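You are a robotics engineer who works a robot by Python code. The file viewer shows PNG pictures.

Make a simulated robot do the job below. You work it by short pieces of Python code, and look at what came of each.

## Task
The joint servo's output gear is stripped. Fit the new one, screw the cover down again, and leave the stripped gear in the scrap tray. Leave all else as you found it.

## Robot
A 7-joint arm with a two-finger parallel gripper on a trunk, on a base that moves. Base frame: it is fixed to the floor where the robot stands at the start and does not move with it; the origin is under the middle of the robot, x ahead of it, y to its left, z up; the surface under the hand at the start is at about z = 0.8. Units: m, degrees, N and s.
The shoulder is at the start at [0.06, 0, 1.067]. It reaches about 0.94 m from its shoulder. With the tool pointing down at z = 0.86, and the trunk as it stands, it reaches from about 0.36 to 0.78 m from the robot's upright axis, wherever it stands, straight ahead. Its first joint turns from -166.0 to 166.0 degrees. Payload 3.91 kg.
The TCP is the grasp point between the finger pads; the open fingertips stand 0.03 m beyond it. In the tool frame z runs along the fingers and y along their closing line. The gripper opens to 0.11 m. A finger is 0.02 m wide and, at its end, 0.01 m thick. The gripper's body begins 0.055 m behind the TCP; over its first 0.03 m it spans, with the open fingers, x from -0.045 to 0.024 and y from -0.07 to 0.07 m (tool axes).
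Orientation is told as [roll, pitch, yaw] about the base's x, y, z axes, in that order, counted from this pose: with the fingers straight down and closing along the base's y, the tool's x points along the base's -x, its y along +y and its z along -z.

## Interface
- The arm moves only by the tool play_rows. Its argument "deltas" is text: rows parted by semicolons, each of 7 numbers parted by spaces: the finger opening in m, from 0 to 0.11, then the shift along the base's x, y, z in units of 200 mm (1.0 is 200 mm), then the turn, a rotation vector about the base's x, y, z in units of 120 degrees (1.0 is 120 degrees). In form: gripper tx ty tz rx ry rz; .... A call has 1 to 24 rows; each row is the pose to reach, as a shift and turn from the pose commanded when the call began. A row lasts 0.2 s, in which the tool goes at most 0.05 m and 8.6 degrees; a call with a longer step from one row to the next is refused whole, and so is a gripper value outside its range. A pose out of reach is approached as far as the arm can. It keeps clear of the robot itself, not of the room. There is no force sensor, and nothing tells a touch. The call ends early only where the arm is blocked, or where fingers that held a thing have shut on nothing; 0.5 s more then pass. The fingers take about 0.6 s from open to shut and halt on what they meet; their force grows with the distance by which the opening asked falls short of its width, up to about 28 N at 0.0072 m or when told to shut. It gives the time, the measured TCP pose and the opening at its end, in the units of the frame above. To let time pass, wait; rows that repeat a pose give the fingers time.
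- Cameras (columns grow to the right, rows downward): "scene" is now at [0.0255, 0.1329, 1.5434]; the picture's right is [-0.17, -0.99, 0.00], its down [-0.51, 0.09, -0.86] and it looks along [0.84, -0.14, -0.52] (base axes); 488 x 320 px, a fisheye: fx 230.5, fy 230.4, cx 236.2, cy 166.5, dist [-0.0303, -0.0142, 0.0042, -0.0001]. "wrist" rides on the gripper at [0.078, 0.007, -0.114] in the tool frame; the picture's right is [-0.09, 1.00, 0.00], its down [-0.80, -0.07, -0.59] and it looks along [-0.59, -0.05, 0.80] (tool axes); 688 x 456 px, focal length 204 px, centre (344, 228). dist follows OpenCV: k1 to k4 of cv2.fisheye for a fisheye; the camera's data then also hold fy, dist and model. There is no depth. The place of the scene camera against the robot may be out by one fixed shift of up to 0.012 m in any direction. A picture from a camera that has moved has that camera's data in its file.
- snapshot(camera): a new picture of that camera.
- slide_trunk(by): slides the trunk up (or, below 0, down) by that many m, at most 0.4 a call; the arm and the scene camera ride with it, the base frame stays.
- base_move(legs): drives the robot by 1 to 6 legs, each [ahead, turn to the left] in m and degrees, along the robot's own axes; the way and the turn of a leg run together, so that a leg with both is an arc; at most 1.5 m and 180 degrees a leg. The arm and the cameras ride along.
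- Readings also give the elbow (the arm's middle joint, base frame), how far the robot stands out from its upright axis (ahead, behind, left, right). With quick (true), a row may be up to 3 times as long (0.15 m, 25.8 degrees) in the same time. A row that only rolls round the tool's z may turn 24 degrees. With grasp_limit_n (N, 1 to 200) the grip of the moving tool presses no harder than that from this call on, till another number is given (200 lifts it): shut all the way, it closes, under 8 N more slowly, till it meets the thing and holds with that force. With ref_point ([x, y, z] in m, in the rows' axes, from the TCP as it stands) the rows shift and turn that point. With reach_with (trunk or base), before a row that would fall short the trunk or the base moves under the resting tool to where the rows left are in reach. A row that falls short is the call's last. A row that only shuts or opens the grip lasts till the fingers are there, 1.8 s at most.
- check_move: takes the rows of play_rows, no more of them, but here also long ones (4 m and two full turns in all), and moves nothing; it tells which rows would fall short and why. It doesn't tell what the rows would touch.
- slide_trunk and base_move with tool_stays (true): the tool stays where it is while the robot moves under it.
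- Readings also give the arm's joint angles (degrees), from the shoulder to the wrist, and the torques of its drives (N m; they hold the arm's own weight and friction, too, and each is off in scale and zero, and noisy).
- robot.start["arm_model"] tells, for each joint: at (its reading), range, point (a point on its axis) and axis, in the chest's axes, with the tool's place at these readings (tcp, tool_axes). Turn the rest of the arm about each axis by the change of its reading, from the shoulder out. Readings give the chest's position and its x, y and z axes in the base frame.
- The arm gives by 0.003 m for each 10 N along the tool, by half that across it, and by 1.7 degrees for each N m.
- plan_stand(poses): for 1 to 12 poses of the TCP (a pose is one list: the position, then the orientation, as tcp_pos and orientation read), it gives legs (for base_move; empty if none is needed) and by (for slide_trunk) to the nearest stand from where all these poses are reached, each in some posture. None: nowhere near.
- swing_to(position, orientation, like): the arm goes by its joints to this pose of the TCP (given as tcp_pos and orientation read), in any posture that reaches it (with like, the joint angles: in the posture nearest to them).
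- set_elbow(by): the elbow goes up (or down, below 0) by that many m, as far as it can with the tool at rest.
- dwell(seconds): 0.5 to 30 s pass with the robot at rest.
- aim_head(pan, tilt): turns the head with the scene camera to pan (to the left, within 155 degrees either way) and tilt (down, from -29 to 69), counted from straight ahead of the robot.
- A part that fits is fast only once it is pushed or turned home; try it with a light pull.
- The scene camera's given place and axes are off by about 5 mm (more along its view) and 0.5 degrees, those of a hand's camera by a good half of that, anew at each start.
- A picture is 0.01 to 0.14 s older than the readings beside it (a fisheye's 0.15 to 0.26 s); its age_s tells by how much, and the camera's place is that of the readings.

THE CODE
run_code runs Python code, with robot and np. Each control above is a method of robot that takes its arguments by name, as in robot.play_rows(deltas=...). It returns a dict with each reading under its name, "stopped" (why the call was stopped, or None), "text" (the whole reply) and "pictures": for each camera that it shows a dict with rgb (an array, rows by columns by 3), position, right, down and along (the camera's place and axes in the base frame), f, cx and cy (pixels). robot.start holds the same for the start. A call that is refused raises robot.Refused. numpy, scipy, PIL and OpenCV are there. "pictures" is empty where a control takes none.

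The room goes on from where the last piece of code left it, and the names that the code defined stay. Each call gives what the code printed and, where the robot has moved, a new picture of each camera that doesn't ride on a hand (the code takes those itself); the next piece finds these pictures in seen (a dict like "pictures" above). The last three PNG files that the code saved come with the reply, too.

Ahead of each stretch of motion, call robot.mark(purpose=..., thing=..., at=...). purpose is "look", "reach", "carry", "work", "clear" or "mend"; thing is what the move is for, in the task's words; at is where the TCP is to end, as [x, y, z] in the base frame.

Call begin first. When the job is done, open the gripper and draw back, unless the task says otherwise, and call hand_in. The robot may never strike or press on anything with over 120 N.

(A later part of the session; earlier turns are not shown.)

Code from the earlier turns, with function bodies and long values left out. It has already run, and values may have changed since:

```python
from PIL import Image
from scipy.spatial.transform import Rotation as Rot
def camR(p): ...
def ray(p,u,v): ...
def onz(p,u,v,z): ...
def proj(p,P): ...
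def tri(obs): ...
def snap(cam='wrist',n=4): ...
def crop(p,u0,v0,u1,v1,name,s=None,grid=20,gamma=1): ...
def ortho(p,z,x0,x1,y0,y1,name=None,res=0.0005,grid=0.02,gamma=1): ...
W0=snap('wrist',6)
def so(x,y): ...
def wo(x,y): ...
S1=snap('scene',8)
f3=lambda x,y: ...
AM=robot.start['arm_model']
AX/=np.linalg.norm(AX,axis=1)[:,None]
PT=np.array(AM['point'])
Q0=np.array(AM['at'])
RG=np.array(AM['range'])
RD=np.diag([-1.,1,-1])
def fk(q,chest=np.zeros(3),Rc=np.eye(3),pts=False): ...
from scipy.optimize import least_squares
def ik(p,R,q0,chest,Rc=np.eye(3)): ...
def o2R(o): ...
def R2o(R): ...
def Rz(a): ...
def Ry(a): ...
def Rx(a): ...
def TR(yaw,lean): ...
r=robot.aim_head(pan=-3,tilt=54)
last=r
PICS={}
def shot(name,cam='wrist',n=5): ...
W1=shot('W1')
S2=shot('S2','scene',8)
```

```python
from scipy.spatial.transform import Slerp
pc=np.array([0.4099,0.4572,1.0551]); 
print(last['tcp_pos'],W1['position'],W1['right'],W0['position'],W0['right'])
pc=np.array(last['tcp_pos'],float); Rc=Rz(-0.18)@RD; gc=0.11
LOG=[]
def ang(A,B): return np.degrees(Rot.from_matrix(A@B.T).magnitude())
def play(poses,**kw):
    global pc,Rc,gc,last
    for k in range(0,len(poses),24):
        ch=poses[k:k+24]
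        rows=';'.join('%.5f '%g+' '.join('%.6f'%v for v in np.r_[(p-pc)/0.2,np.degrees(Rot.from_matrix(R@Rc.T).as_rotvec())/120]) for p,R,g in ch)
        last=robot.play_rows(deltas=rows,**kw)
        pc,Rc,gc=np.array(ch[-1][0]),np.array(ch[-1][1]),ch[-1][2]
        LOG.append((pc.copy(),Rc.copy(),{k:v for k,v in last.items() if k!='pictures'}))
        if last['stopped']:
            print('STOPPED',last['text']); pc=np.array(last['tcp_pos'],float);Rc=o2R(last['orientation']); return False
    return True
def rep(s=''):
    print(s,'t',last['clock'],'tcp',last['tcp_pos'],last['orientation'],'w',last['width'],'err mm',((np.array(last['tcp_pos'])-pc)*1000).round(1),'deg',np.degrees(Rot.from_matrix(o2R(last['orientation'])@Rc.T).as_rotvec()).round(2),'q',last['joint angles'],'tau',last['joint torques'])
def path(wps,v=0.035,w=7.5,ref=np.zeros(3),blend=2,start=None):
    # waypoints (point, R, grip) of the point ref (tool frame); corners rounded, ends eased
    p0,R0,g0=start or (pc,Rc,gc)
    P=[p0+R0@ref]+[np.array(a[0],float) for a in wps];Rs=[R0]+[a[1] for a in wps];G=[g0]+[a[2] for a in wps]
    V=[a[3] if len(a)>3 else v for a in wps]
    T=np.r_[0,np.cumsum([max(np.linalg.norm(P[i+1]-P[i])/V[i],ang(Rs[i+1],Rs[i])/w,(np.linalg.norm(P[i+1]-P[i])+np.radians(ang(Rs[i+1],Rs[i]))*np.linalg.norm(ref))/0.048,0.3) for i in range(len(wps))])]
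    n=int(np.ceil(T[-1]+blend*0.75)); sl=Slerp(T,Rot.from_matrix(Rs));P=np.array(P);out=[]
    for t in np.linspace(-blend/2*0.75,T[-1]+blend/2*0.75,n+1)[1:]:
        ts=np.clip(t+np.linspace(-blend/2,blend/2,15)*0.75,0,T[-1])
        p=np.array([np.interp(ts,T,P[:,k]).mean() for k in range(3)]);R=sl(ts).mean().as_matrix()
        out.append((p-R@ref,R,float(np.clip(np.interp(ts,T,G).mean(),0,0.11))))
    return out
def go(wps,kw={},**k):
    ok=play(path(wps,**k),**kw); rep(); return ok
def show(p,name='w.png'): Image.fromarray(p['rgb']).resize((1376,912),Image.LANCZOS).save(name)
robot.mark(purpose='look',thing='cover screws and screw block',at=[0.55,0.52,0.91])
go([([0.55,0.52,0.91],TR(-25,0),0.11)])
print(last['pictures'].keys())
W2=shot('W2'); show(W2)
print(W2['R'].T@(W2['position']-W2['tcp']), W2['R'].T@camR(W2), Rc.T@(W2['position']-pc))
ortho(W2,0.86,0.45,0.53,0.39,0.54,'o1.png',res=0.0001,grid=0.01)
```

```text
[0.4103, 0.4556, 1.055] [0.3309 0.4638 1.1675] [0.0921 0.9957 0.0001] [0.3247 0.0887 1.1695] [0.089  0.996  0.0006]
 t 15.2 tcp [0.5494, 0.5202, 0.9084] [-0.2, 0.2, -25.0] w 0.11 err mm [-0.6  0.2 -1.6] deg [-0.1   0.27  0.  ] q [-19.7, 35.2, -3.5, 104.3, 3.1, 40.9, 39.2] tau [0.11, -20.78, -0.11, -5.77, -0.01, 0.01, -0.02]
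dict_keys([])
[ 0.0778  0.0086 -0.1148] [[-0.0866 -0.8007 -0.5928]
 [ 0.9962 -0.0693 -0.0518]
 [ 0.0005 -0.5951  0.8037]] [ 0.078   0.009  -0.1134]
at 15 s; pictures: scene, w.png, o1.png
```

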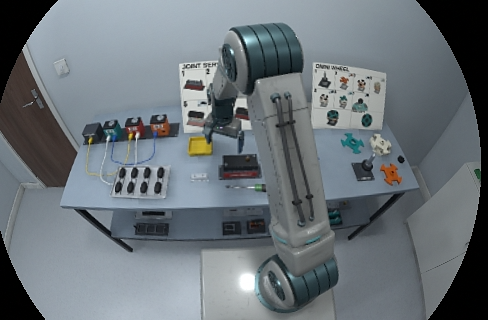

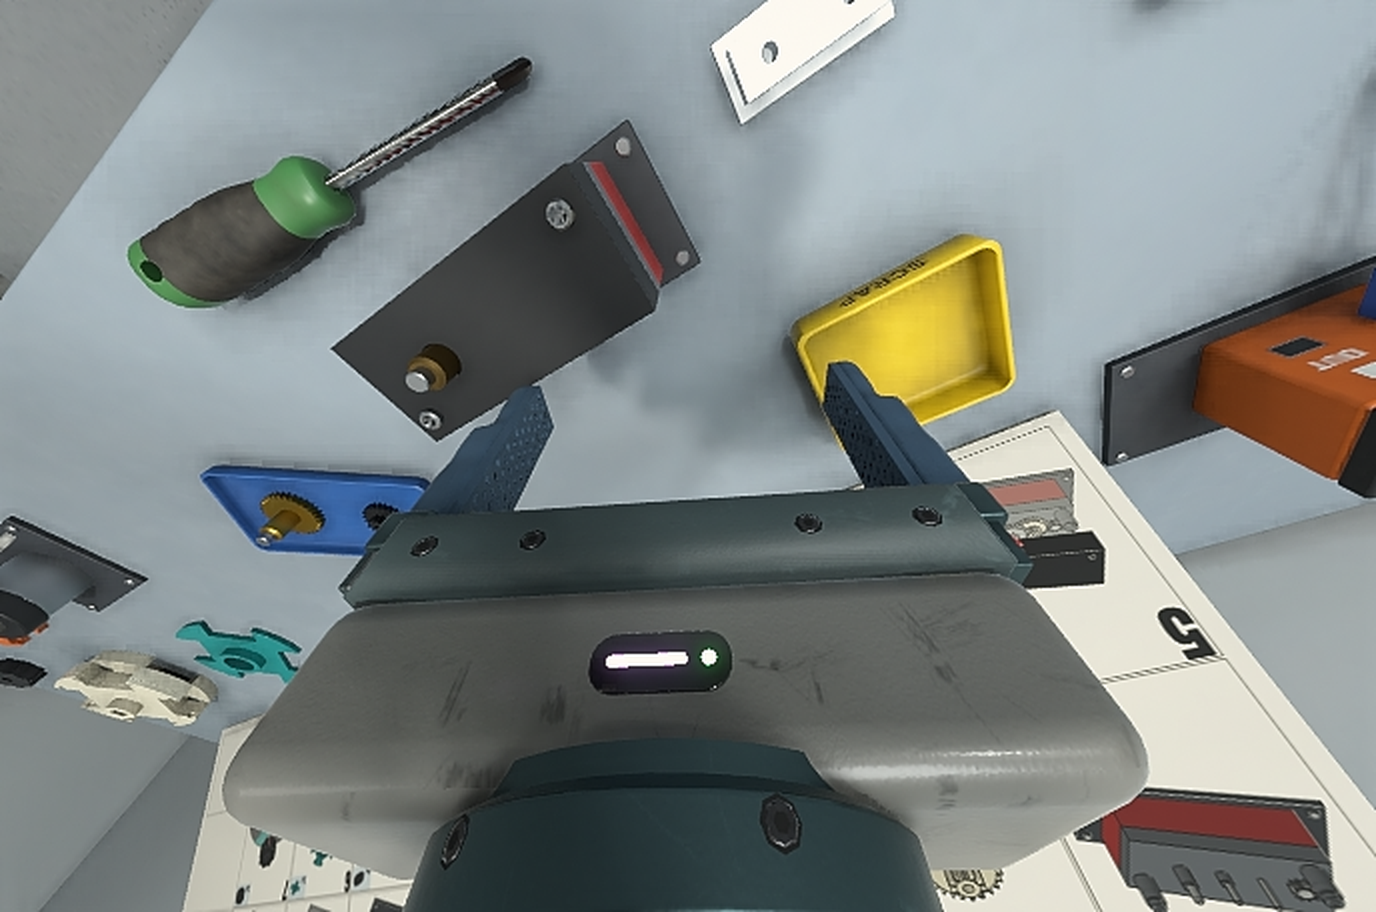

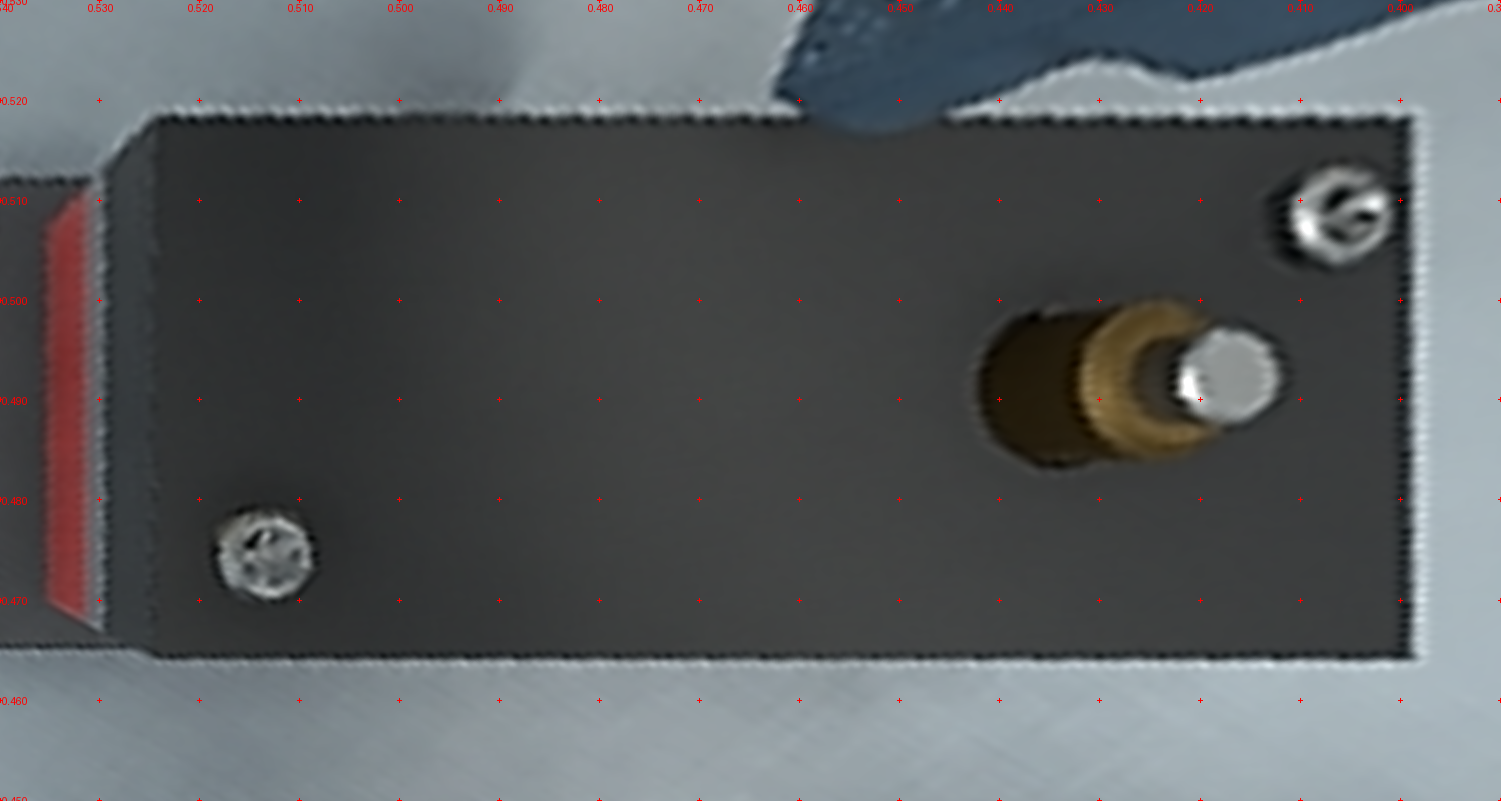

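```python
robot.mark(purpose='look',thing='cover screws',at=[0.475,0.345,0.865])
go([([0.535,0.47,0.935],TR(-45,0),0.10),([0.495,0.375,0.93],TR(-76,0),0.08),([0.475,0.345,0.865],TR(-96,0),0.07)])
W3=shot('W3'); show(W3)
print(W3['R'].T@(W3['position']-W3['tcp']), Rc.T@camR(W3), Rc.T@(W3['position']-pc))
ortho(W3,0.86,0.45,0.53,0.39,0.54,'o1.png',res=0.0001,grid=0.01)
ortho(W3,0.81,0.37,0.45,0.30,0.54,'o2.png',res=0.00016,grid=0.01)
```

```text
t 17.9 tcp [0.4746, 0.3471, 0.866] [0.1, 0.0, -95.9] w 0.0706 err mm [-0.4  2.1  1. ] deg [-0.01 -0.1   0.1 ] q [-11.7, 32.3, -18.2, 124.2, 22.2, 26.4, 71.8] tau [0.53, -17.46, -1.3, -4.23, -0.08, -0.04, -0.04]
[ 0.0774  0.0076 -0.1136] [[-0.0867 -0.801  -0.5924]
 [ 0.9962 -0.0703 -0.0508]
 [-0.001  -0.5945  0.8041]] [ 0.0794  0.0066 -0.1146]
at 18 s; pictures: scene, w.png, o1.png, o2.png
```

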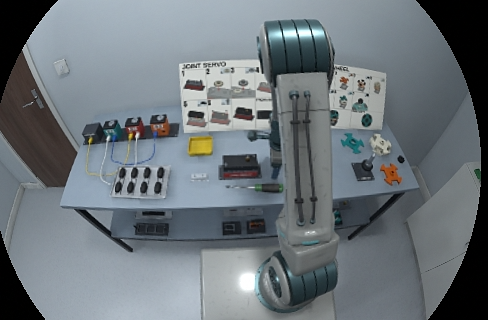

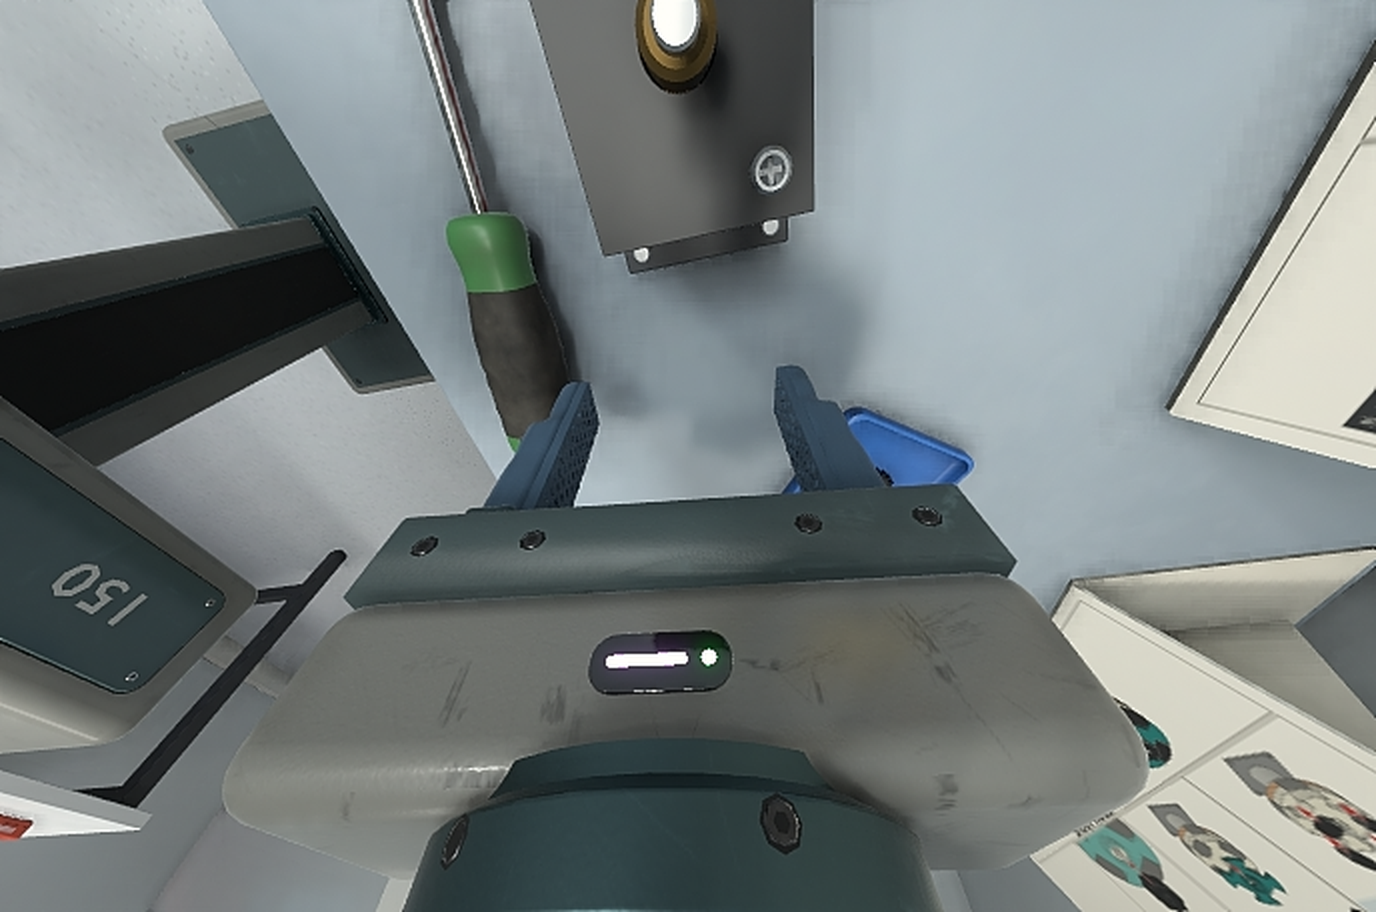

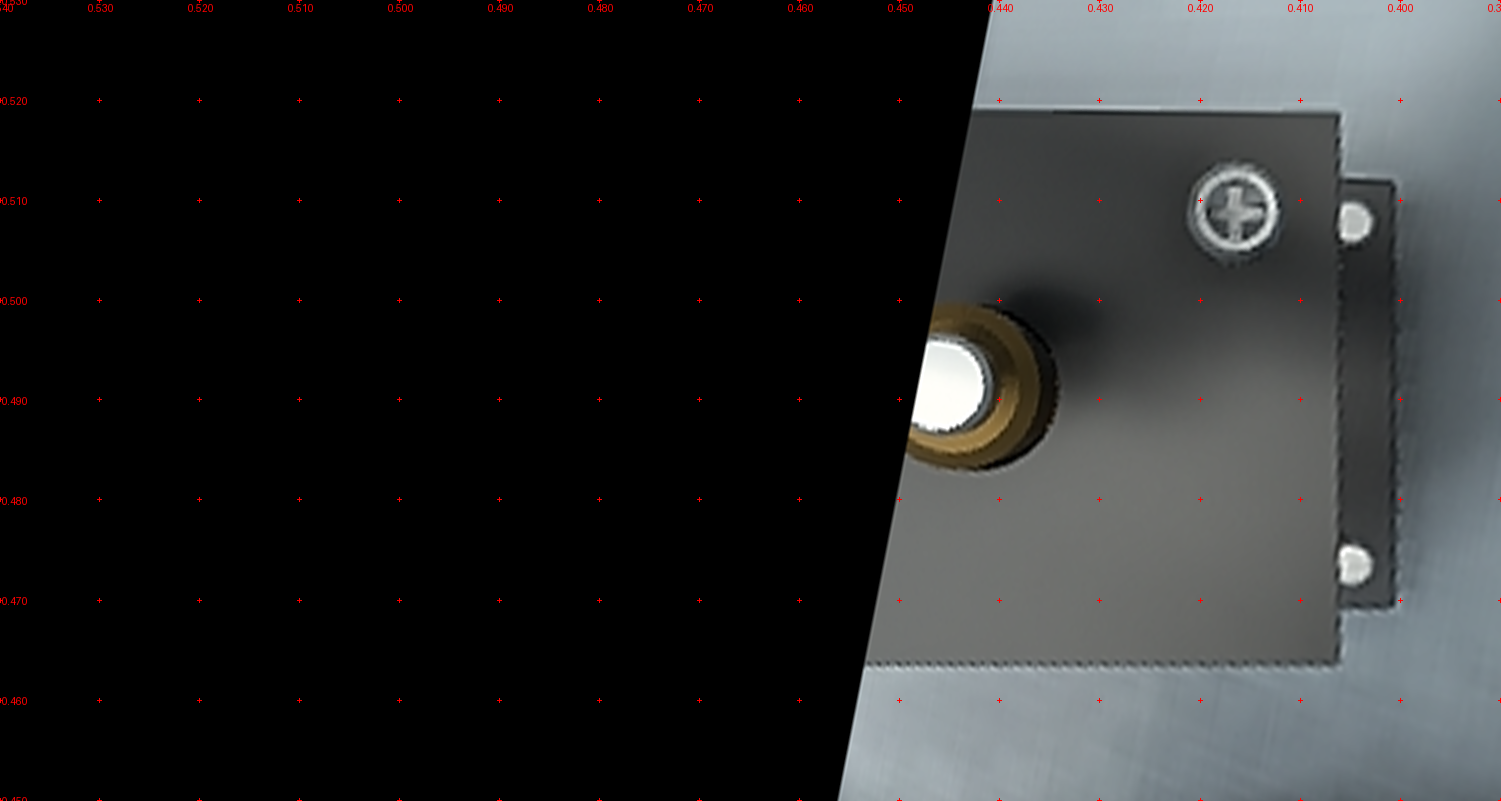

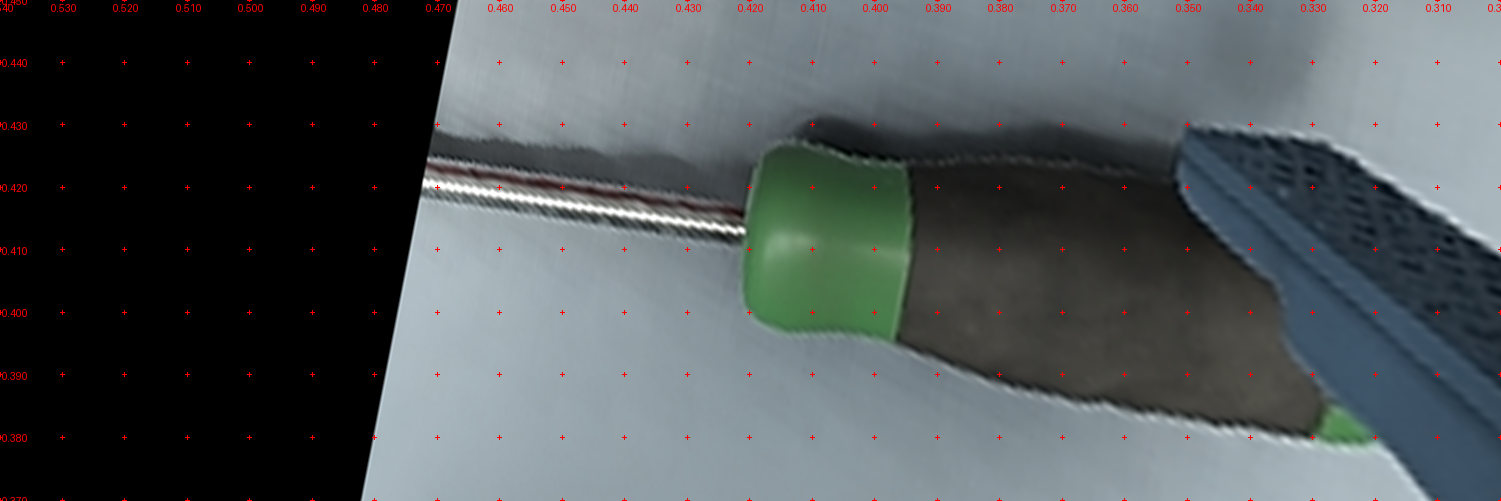

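```python
crop(W1,250,115,465,220,'a.png',s=7,grid=10)
crop(W2,155,50,360,230,'b.png',s=6,grid=10)
crop(W2,55,15,280,165,'c.png',s=6,grid=10,gamma=0.7)
```

```text
at 18 s; pictures: a.png, b.png, c.png
```

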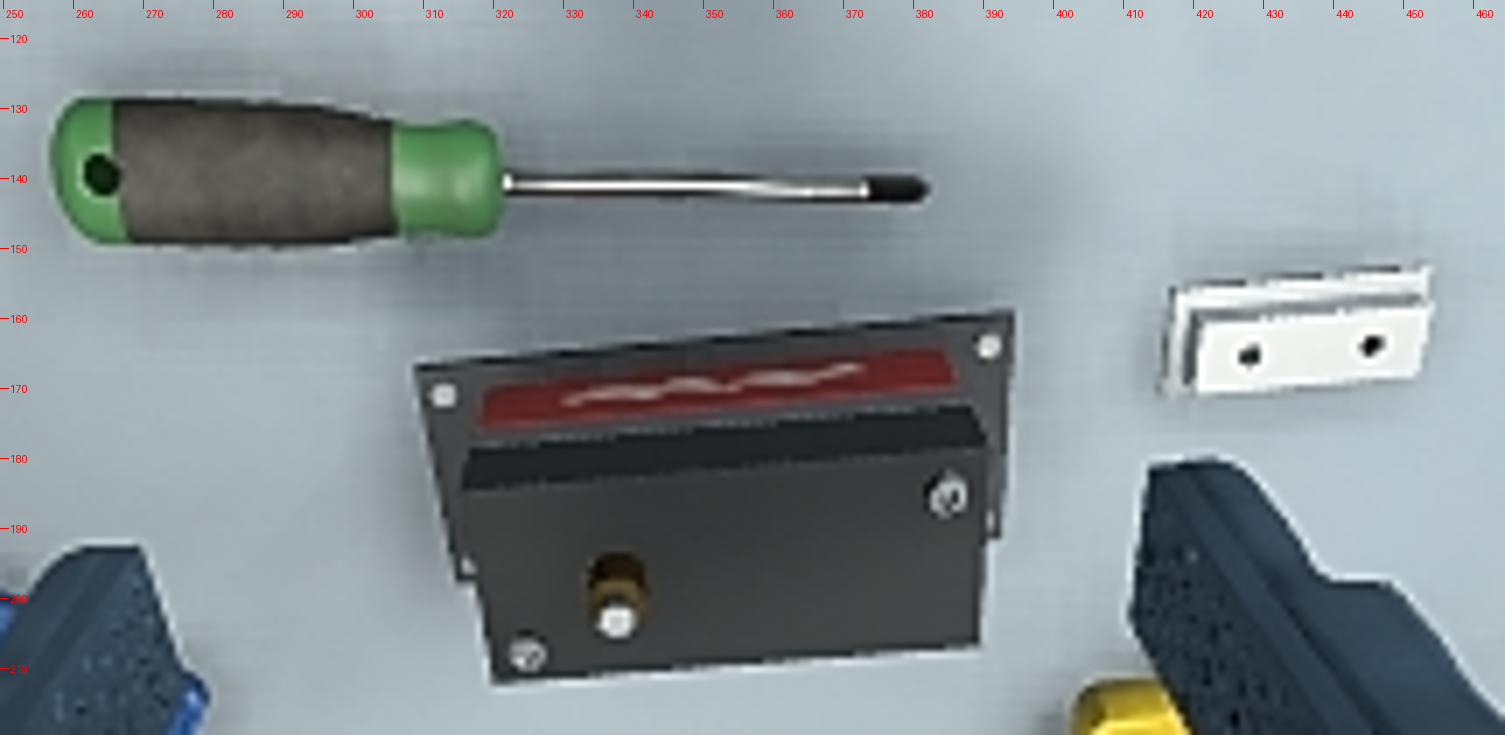

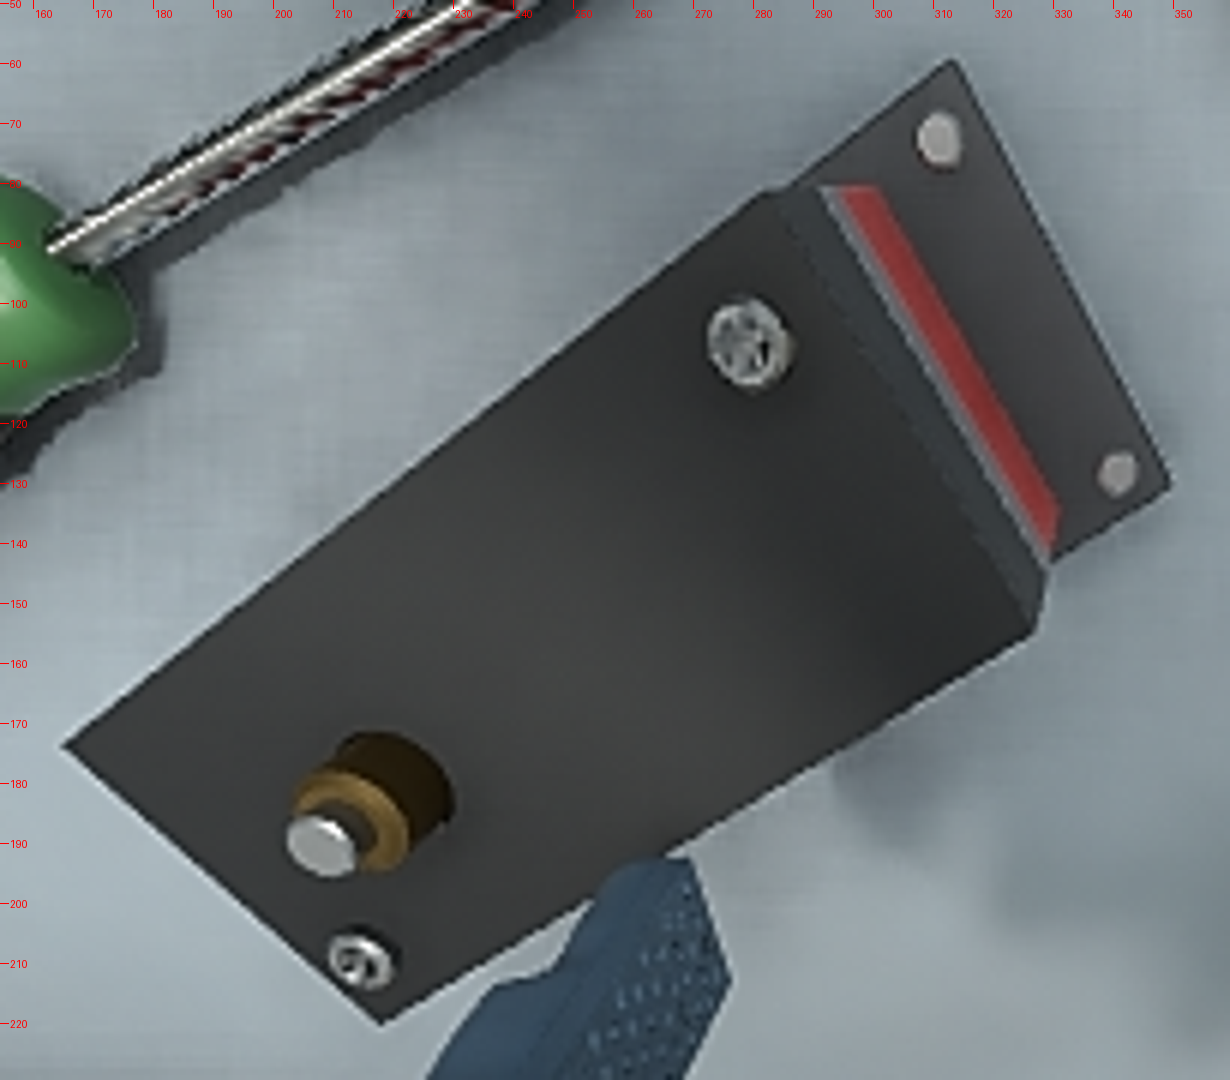

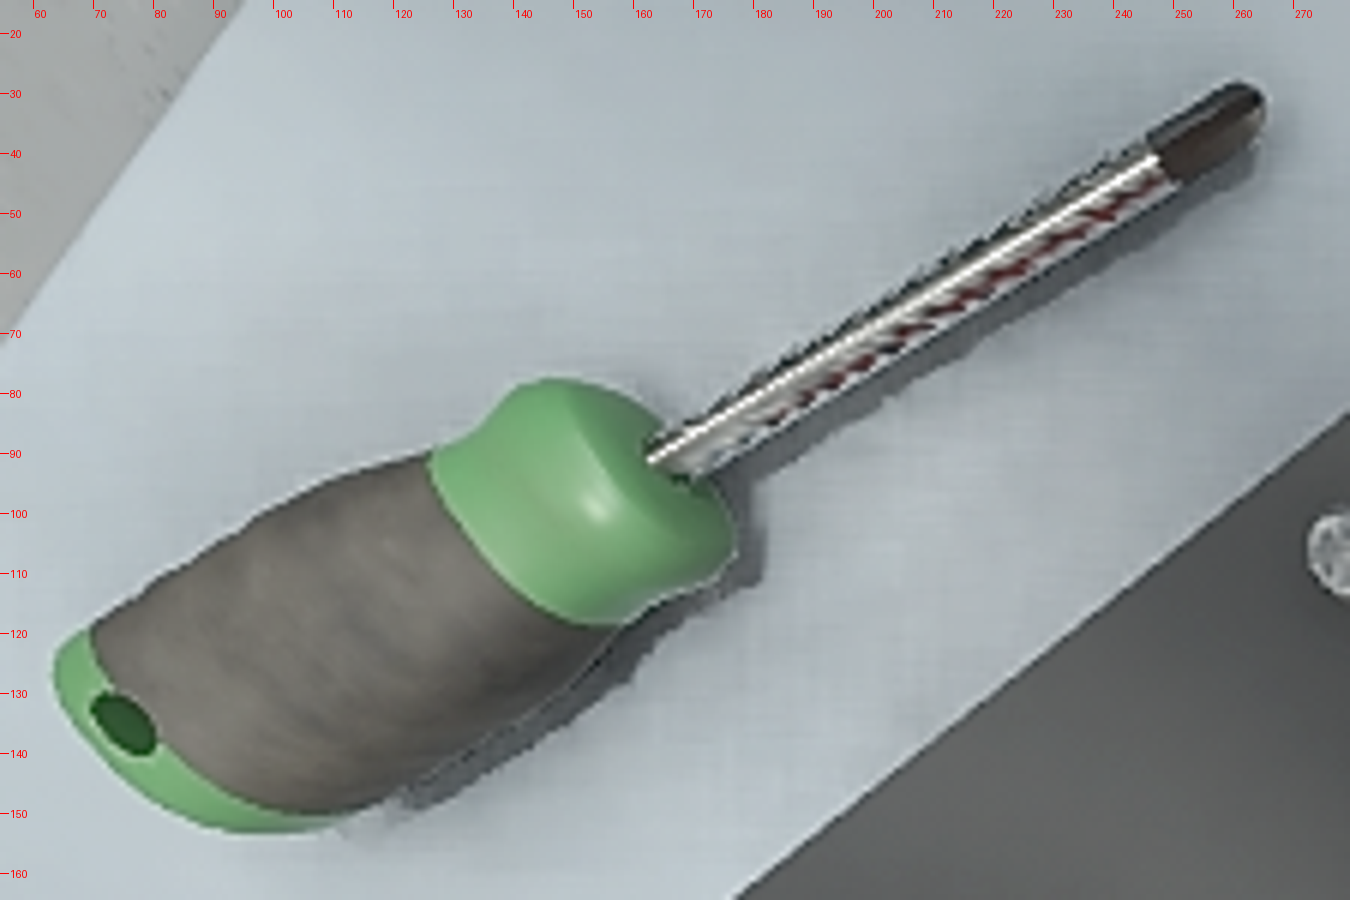

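```python
robot.mark(purpose='reach',thing='screwdriver',at=[0.402,0.345,0.825])
go([([0.43,0.32,0.885],TR(-96.2,28),0.064),([0.397,0.31,0.862],TR(-96.3,63),0.06)])
W4=shot('W4'); show(W4); S3=shot('S3','scene',8)
print(W4['R'].T@(W4['position']-W4['tcp']), Rc.T@camR(W4), Rc.T@(W4['position']-pc))
crop(W4,290,10,500,250,'a.png',s=5,grid=10)
crop(W3,210,0,420,150,'b.png',s=6,grid=10)
```

```text
t 20.3 tcp [0.3972, 0.3099, 0.8621] [0.3, 63.0, -96.3] w 0.0621 err mm [ 0.2 -0.1  0.1] deg [-0.01 -0.14 -0.27] q [46.2, 48.0, 9.0, 123.9, 50.2, 62.8, 11.9] tau [0.22, -18.82, 1.86, -1.83, 0.24, 1.14, -0.01]
[ 0.0779  0.0071 -0.1142] [[-0.0872 -0.8015 -0.5916]
 [ 0.9962 -0.0728 -0.0482]
 [-0.0043 -0.5936  0.8048]] [ 0.078   0.0067 -0.1143]
at 20 s; pictures: scene, w.png, a.png, b.png
```

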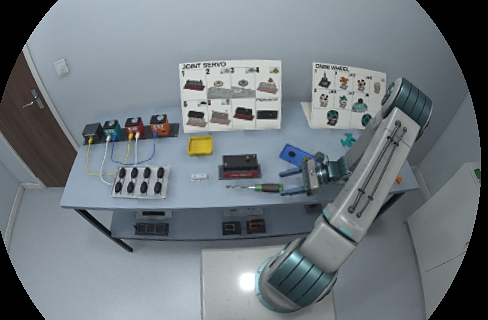

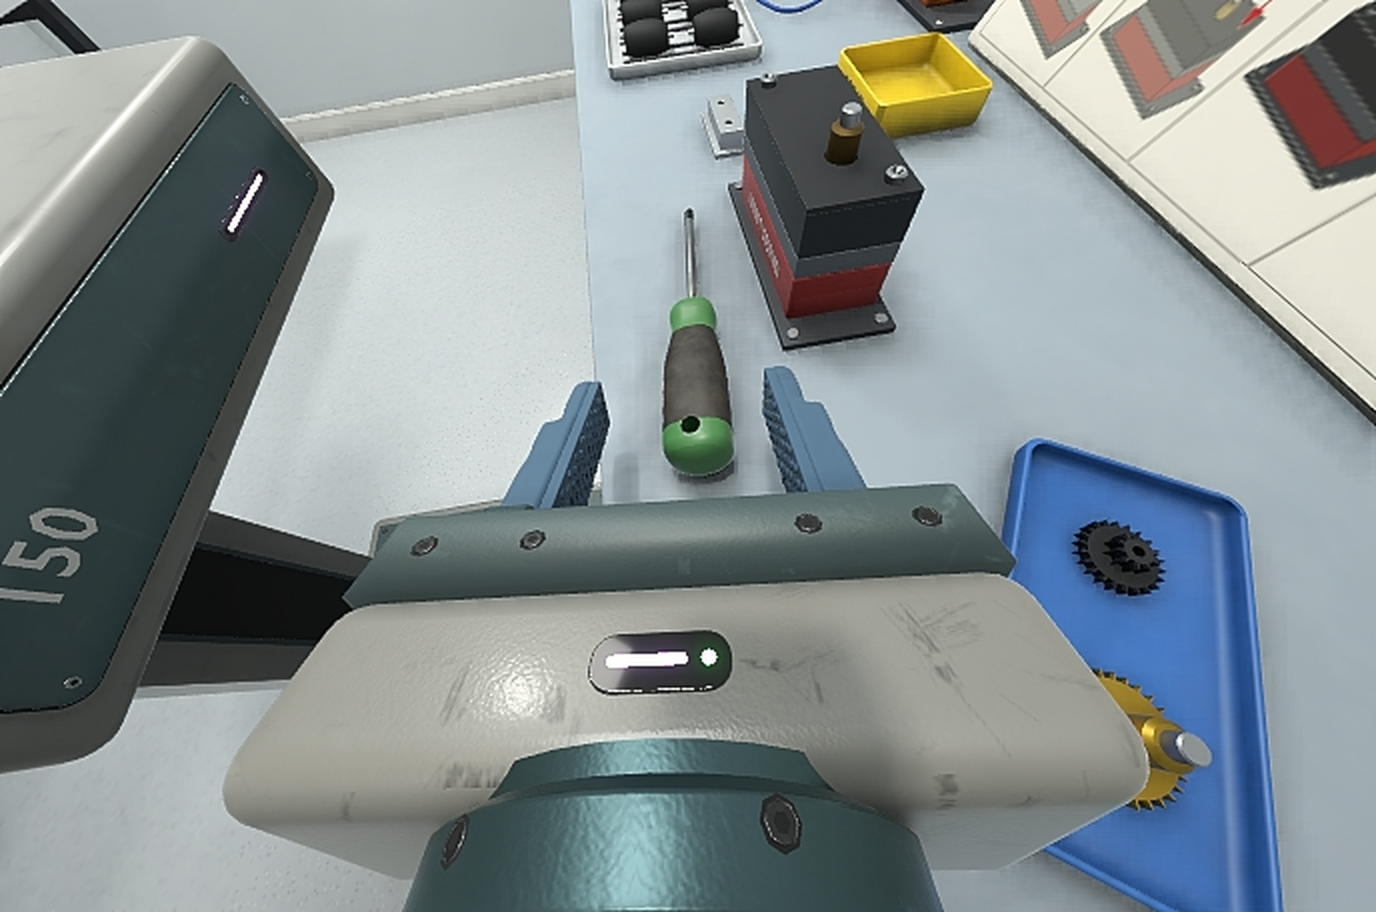

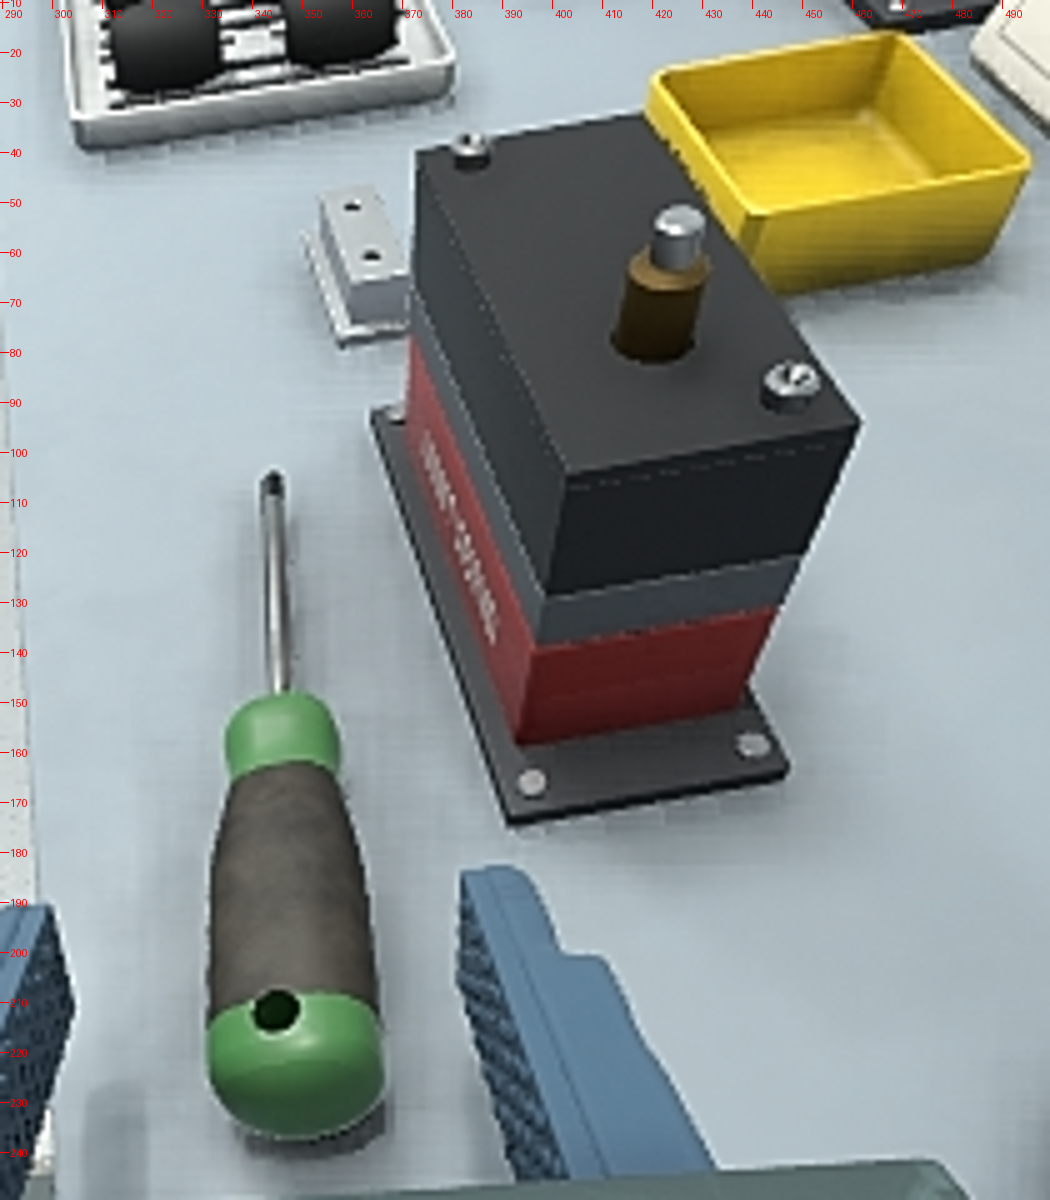

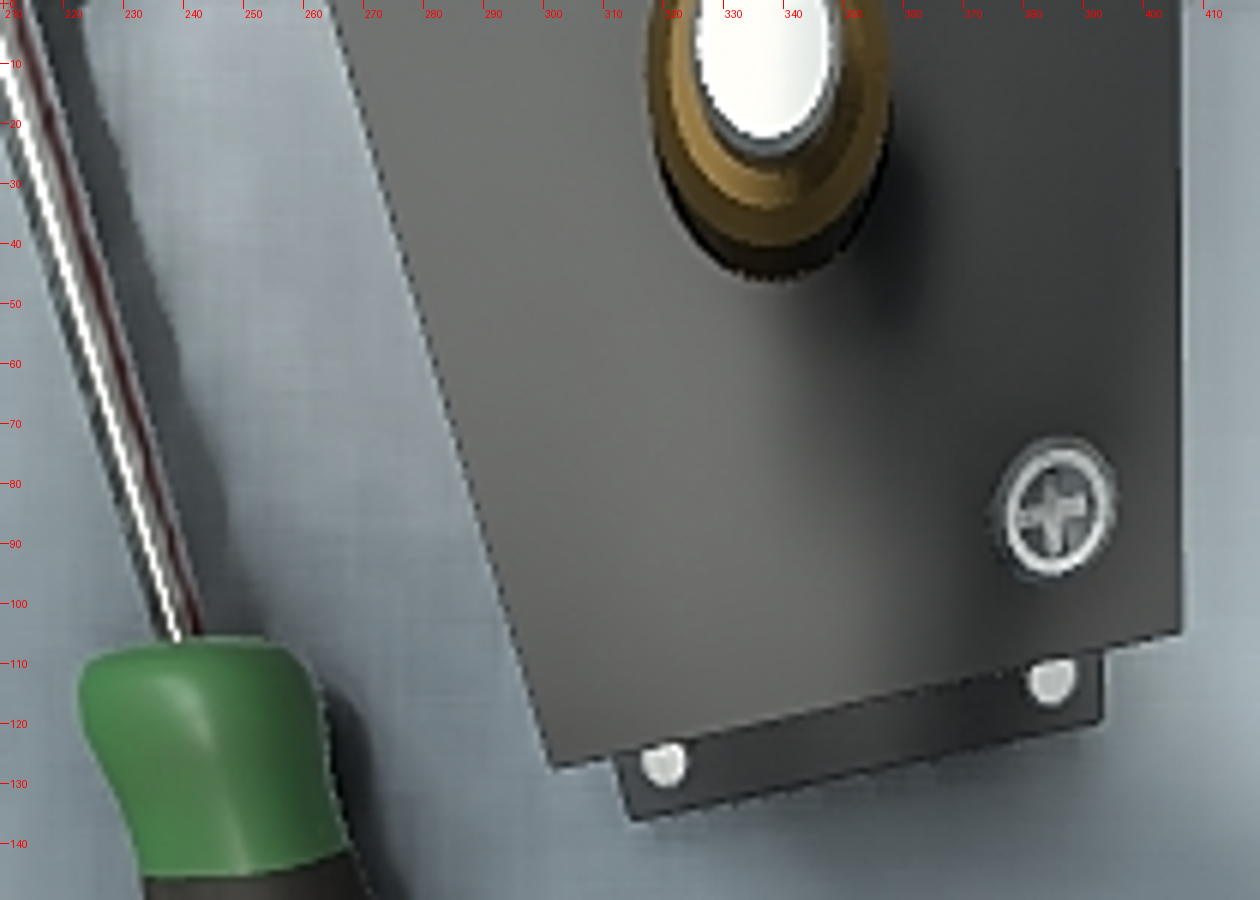

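```python
OBS={}
def add(view,u0,v0,s,d):
    for k,(x,y) in d.items(): OBS[(view,k)]=np.array([u0+x/s-.5,v0+y/s-.5])
# c: cover top corners, p: plate corners, r: rivets; n/f near/far (x), L/R left/right
add('W1',250,115,7,dict(cnR=(462,491),cfR=(492,685),cfL=(980,645),cnL=(988,445),pnR=(414,366),pnL=(1015,311),pfR=(457,582),pfL=(1000,538),rnR=(444,395),rnL=(989,347),sA=(527,655),sB=(947,495),sh=(617,620),h1=(1250,356),h2=(1372,345),hole=(102,174),tip=(932,189),blk=(868,188),neck=(502,184)))
add('W2',155,50,6,dict(cnR=(61,746),cfR=(382,1026),cfL=(1036,632),cnL=(766,190),pnL=(953,57),pfL=(1173,486),rnL=(939,139),rfL=(1117,473),sA=(360,961),sB=(748,343),sh=(321,846)))
add('W2',55,15,6,dict(hole=(124,724),blk=(1163,162),neck=(672,458)))
add('W2',0,0,2,dict(h1=(769.5,52)))
add('W3',210,0,6,dict(cnR=(553,772),cfR=(1183,631),pnR=(632,823),pfR=(1104,720),rnR=(664,762),rfR=(1052,679),sA=(1056,511)))
add('W4',290,10,5,dict(cnR=(567,474),cfR=(861,422),cnL=(416,151),cfL=(643,112),pnR=(507,818),pfR=(791,765),pnL=(370,411),rnR=(531,782),rfR=(753,744),sA=(793,378),sB=(470,143),sh=(680,220),h1=(372,256),h2=(352,207),hole=(276,1010),tip=(273,468)))
def camfix(p,he,dv=np.zeros(6)):
    R=camR(p); U,_,Vt=np.linalg.svd(R); R=U@Vt
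    pos=np.array(p['position'])+R@he[:3]+dv[:3]; R=Rot.from_rotvec(dv[3:]).as_matrix()@R@Rot.from_rotvec(he[3:6]).as_matrix()
    q=dict(p); q.update(position=pos,right=R[:,0],down=R[:,1],along=R[:,2],cx=343.5,cy=227.5); return q
def BA(sp=0.0003,sr=0.05,verbose=True):
    views=sorted({v for v,k in OBS}); names=sorted({k for v,k in OBS if sum(kk==k for vv,kk in OBS)>1})
    X0=[tri([(PICS[v],*OBS[v,k]) for v in views if (v,k) in OBS])[0] for k in names]
    def un(x): return x[:6],dict(zip(views,x[6:6+6*len(views)].reshape(-1,6))),dict(zip(names,x[6+6*len(views):].reshape(-1,3)))
    keys=[vk for vk in OBS if vk[1] in names]
    def f(x):
        he,dv,X=un(x); C={v:camfix(PICS[v],he,dv[v]) for v in views}
        r=[(proj(C[v],X[k])-OBS[v,k])/0.3 for v,k in keys]
        r+=[he[:3]/0.003,he[3:]/np.radians(0.3)]+[np.r_[d[:3]/sp,d[3:]/np.radians(sr)] for d in dv.values()]
        for g in (['cnR','cfR','cnL','cfL'],['pnR','pfR','pnL','pfL'],['h1','h2'],['sA','sB']):
            z=np.array([X[k][2] for k in g]); r.append((z-z.mean())/0.00005)
        return np.concatenate(r)
    s=least_squares(f,np.r_[np.zeros(6+6*len(views)),np.ravel(X0)],x_scale=0.001,loss='soft_l1',f_scale=2); he,dv,X=un(s.x)
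    sd=np.sqrt(np.diag(np.linalg.inv(s.jac.T@s.jac))); hs,_,Xs=un(sd)
    res=s.fun[:2*len(keys)].reshape(-1,2)*0.3
    print('cost',s.cost,'rms px',res.std(),'he',he[:3]*1000,np.degrees(he[3:]),'+-',hs[:3]*1000,np.degrees(hs[3:]))
    if verbose:
        for v in views: print(v,(dv[v][:3]*1000).round(2),np.degrees(dv[v][3:]).round(2))
        for k in names: print(k,X[k],(Xs[k]*1000).round(1))
        print([(k,r.round(1)) for k,r in zip(keys,res) if abs(r).max()>0.7])
    return he,dv,X
BA(0.00005,0.01,False);BA(0.001,0.15,False)
HE,DV,X=BA(0.0003,0.05)
```

```text
cost 26.672253938952146 rms px 0.21057731623761658 he [-0.6459  1.5568 -1.7763] [-0.1613  0.1245  0.3253] +- [0.3414 0.4237 0.2755] [0.0702 0.0464 0.0984]
cost 18.549546587946367 rms px 0.17551944857176222 he [-0.0578  1.3146 -1.0943] [-0.0424  0.0498  0.0374] +- [1.1148 1.0005 1.5275] [0.1174 0.1271 0.1865]
cost 22.157768270840705 rms px 0.187158005353577 he [-0.473   1.5718 -1.7787] [-0.1004  0.1316  0.1333] +- [0.5365 0.5284 0.692 ] [0.0811 0.0756 0.1392]
W1 [0.16 0.11 0.23] [ 0.01 -0.05  0.02]
W2 [-0.26 -0.11 -0.22] [ 0.01  0.02 -0.01]
W3 [0.07 0.01 0.01] [ 0.02  0.01 -0.01]
W4 [ 0.01 -0.01 -0.03] [ 0. -0. -0.]
blk [0.4252 0.5061 0.8068] [0.5 0.5 1.2]
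cfL [0.5175 0.5261 0.8696] [0.5 0.5 0.5]
cfR [0.5172 0.4066 0.8696] [0.5 0.4 0.5]
cnL [0.4656 0.5262 0.8696] [0.4 0.4 0.5]
cnR [0.4653 0.4064 0.8696] [0.4 0.4 0.5]
h1 [0.4714 0.6016 0.8156] [0.5 0.6 0.7]
h2 [0.4715 0.6317 0.8156] [0.7 0.8 0.7]
hole [0.3997 0.3333 0.8311] [0.5 0.5 0.6]
neck [0.4138 0.4207 0.8105] [0.5 0.8 1.3]
pfL [0.5233 0.5442 0.8037] [0.6 0.5 0.6]
pfR [0.5233 0.3889 0.8037] [0.6 0.4 0.6]
pnL [0.4596 0.5444 0.8037] [0.5 0.5 0.6]
pnR [0.4593 0.3885 0.8037] [0.5 0.4 0.6]
rfR [0.5165 0.3952 0.806 ] [0.5 0.4 0.7]
rnL [0.4664 0.5377 0.8073] [0.5 0.5 1.3]
rnR [0.4661 0.3954 0.8061] [0.5 0.4 0.7]
sA [0.5074 0.4165 0.8732] [0.5 0.4 0.5]
sB [0.4753 0.5166 0.8732] [0.4 0.4 0.5]
sh [0.4913 0.4403 0.8885] [0.5 0.4 0.6]
tip [0.4272 0.5225 0.8058] [0.5 0.7 0.8]
[(('W1', 'neck'), array([ 0.5, -0.7]))]
at 20 s; pictures: none, as the robot has not moved
```

```python
HE,DV,X=BA(0.00012,0.02,False)
from scipy.ndimage import map_coordinates
from PIL import ImageDraw
C={v:camfix(PICS[v],HE) for v in ['W1','W2','W3','W4']}
cp=lambda u0,v0,s,x,y:(u0+x/s-.5,v0+y/s-.5)
L=[('W1',cp(250,115,7,*a)) for a in [(120,171),(300,175),(502,184),(868,188)]]+[('W2',cp(55,15,6,*a)) for a in [(700,443),(1163,162)]]+[('W3',cp(210,0,6,*a)) for a in [(182,635),(28,100)]]+[('W4',cp(290,10,5,*a)) for a in [(273,500),(281,690),(295,1050)]]
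def f(x):
    a=np.array([x[0],0.52,x[1]]);b=np.array([x[2],0.32,x[3]]);d=(a-b)/np.linalg.norm(a-b);r=[]
    for v,uv in L:
        n=np.cross(ray(C[v],*uv),d);n/=np.linalg.norm(n);r.append(n@(a-C[v]['position'])*1000)
    return r
s=least_squares(f,[.427,.805,.4,.817]);print(s.x,s.fun)
a=np.array([s.x[0],0.52,s.x[1]]);b=np.array([s.x[2],0.32,s.x[3]]);d0=(a-b)/np.linalg.norm(a-b);tip0=a+d0*0.0025
print(d0,np.degrees(np.arcsin(d0[2])),np.degrees(np.arctan2(d0[0],d0[1])))
PROF=[(0,0.0005),(0.004,0.003),(0.016,0.003),(0.102,0.003),(0.11,0.0132),(0.127,0.0125),(0.15,0.0158),(0.187,0.016),(0.203,0.006)]
def circ(c,d,r,n=40):
    d=np.array(d,float);e=np.cross(d,[1,0.1,0.2]);e/=np.linalg.norm(e);g=np.cross(d,e);t=np.linspace(0,2*np.pi,n)
    return np.array(c)+r*(np.outer(np.cos(t),e)+np.outer(np.sin(t),g))
def over(p,curves,box=None,name=None,s=None,pad=12,gamma=1,col='red'):
    U=[proj(p,c) for c in curves]
    if box is None:
        A=np.concatenate(U);h,w=p['rgb'].shape[:2];box=(int(max(0,A[:,0].min()-pad)),int(max(0,A[:,1].min()-pad)),int(min(w,A[:,0].max()+pad)),int(min(h,A[:,1].max()+pad)))
    s=crop(p,*box,'/tmp/t.bmp',s=s,grid=10,gamma=gamma);im=Image.open('/tmp/t.bmp').copy();d=ImageDraw.Draw(im)
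    for u in U: d.line([tuple(v) for v in (u-np.array(box[:2])+.5)*s],fill=col)
    if name: im.save(name); print(name,box,s)
    return im
def cat(ims,name):
    W=sum(i.width for i in ims);H=max(i.height for i in ims);o=Image.new('RGB',(W,H));x=0
    for i in ims:o.paste(i,(x,0));x+=i.width
    o.save(name)
sdc=lambda tip,d:[circ(tip-d*t,d,r) for t,r in PROF]
over(C['W1'],sdc(tip0,d0),name='a.png');over(C['W2'],sdc(tip0,d0),name='b.png')
cat([over(C['W3'],sdc(tip0,d0),s=4),over(C['W4'],sdc(tip0,d0),s=6)],'c.png')
```

```text
cost 25.34856001421162 rms px 0.2019098221340977 he [-0.633   1.5608 -1.8184] [-0.1454  0.1364  0.2676] +- [0.385  0.4398 0.3795] [0.0717 0.0545 0.1122]
[0.4271 0.8046 0.4004 0.8172] [ 0.201   0.2437 -0.693   0.2999 -0.3537 -0.1028  0.1873  0.0731  0.1398
 -0.0058  0.0224]
[ 0.1324  0.9892 -0.0624] -3.5763758225391284 7.621330628876122
a.png (246, 116, 394, 161) 9
b.png (59, 16, 278, 160) 6
at 20 s; pictures: a.png, b.png, c.png
```

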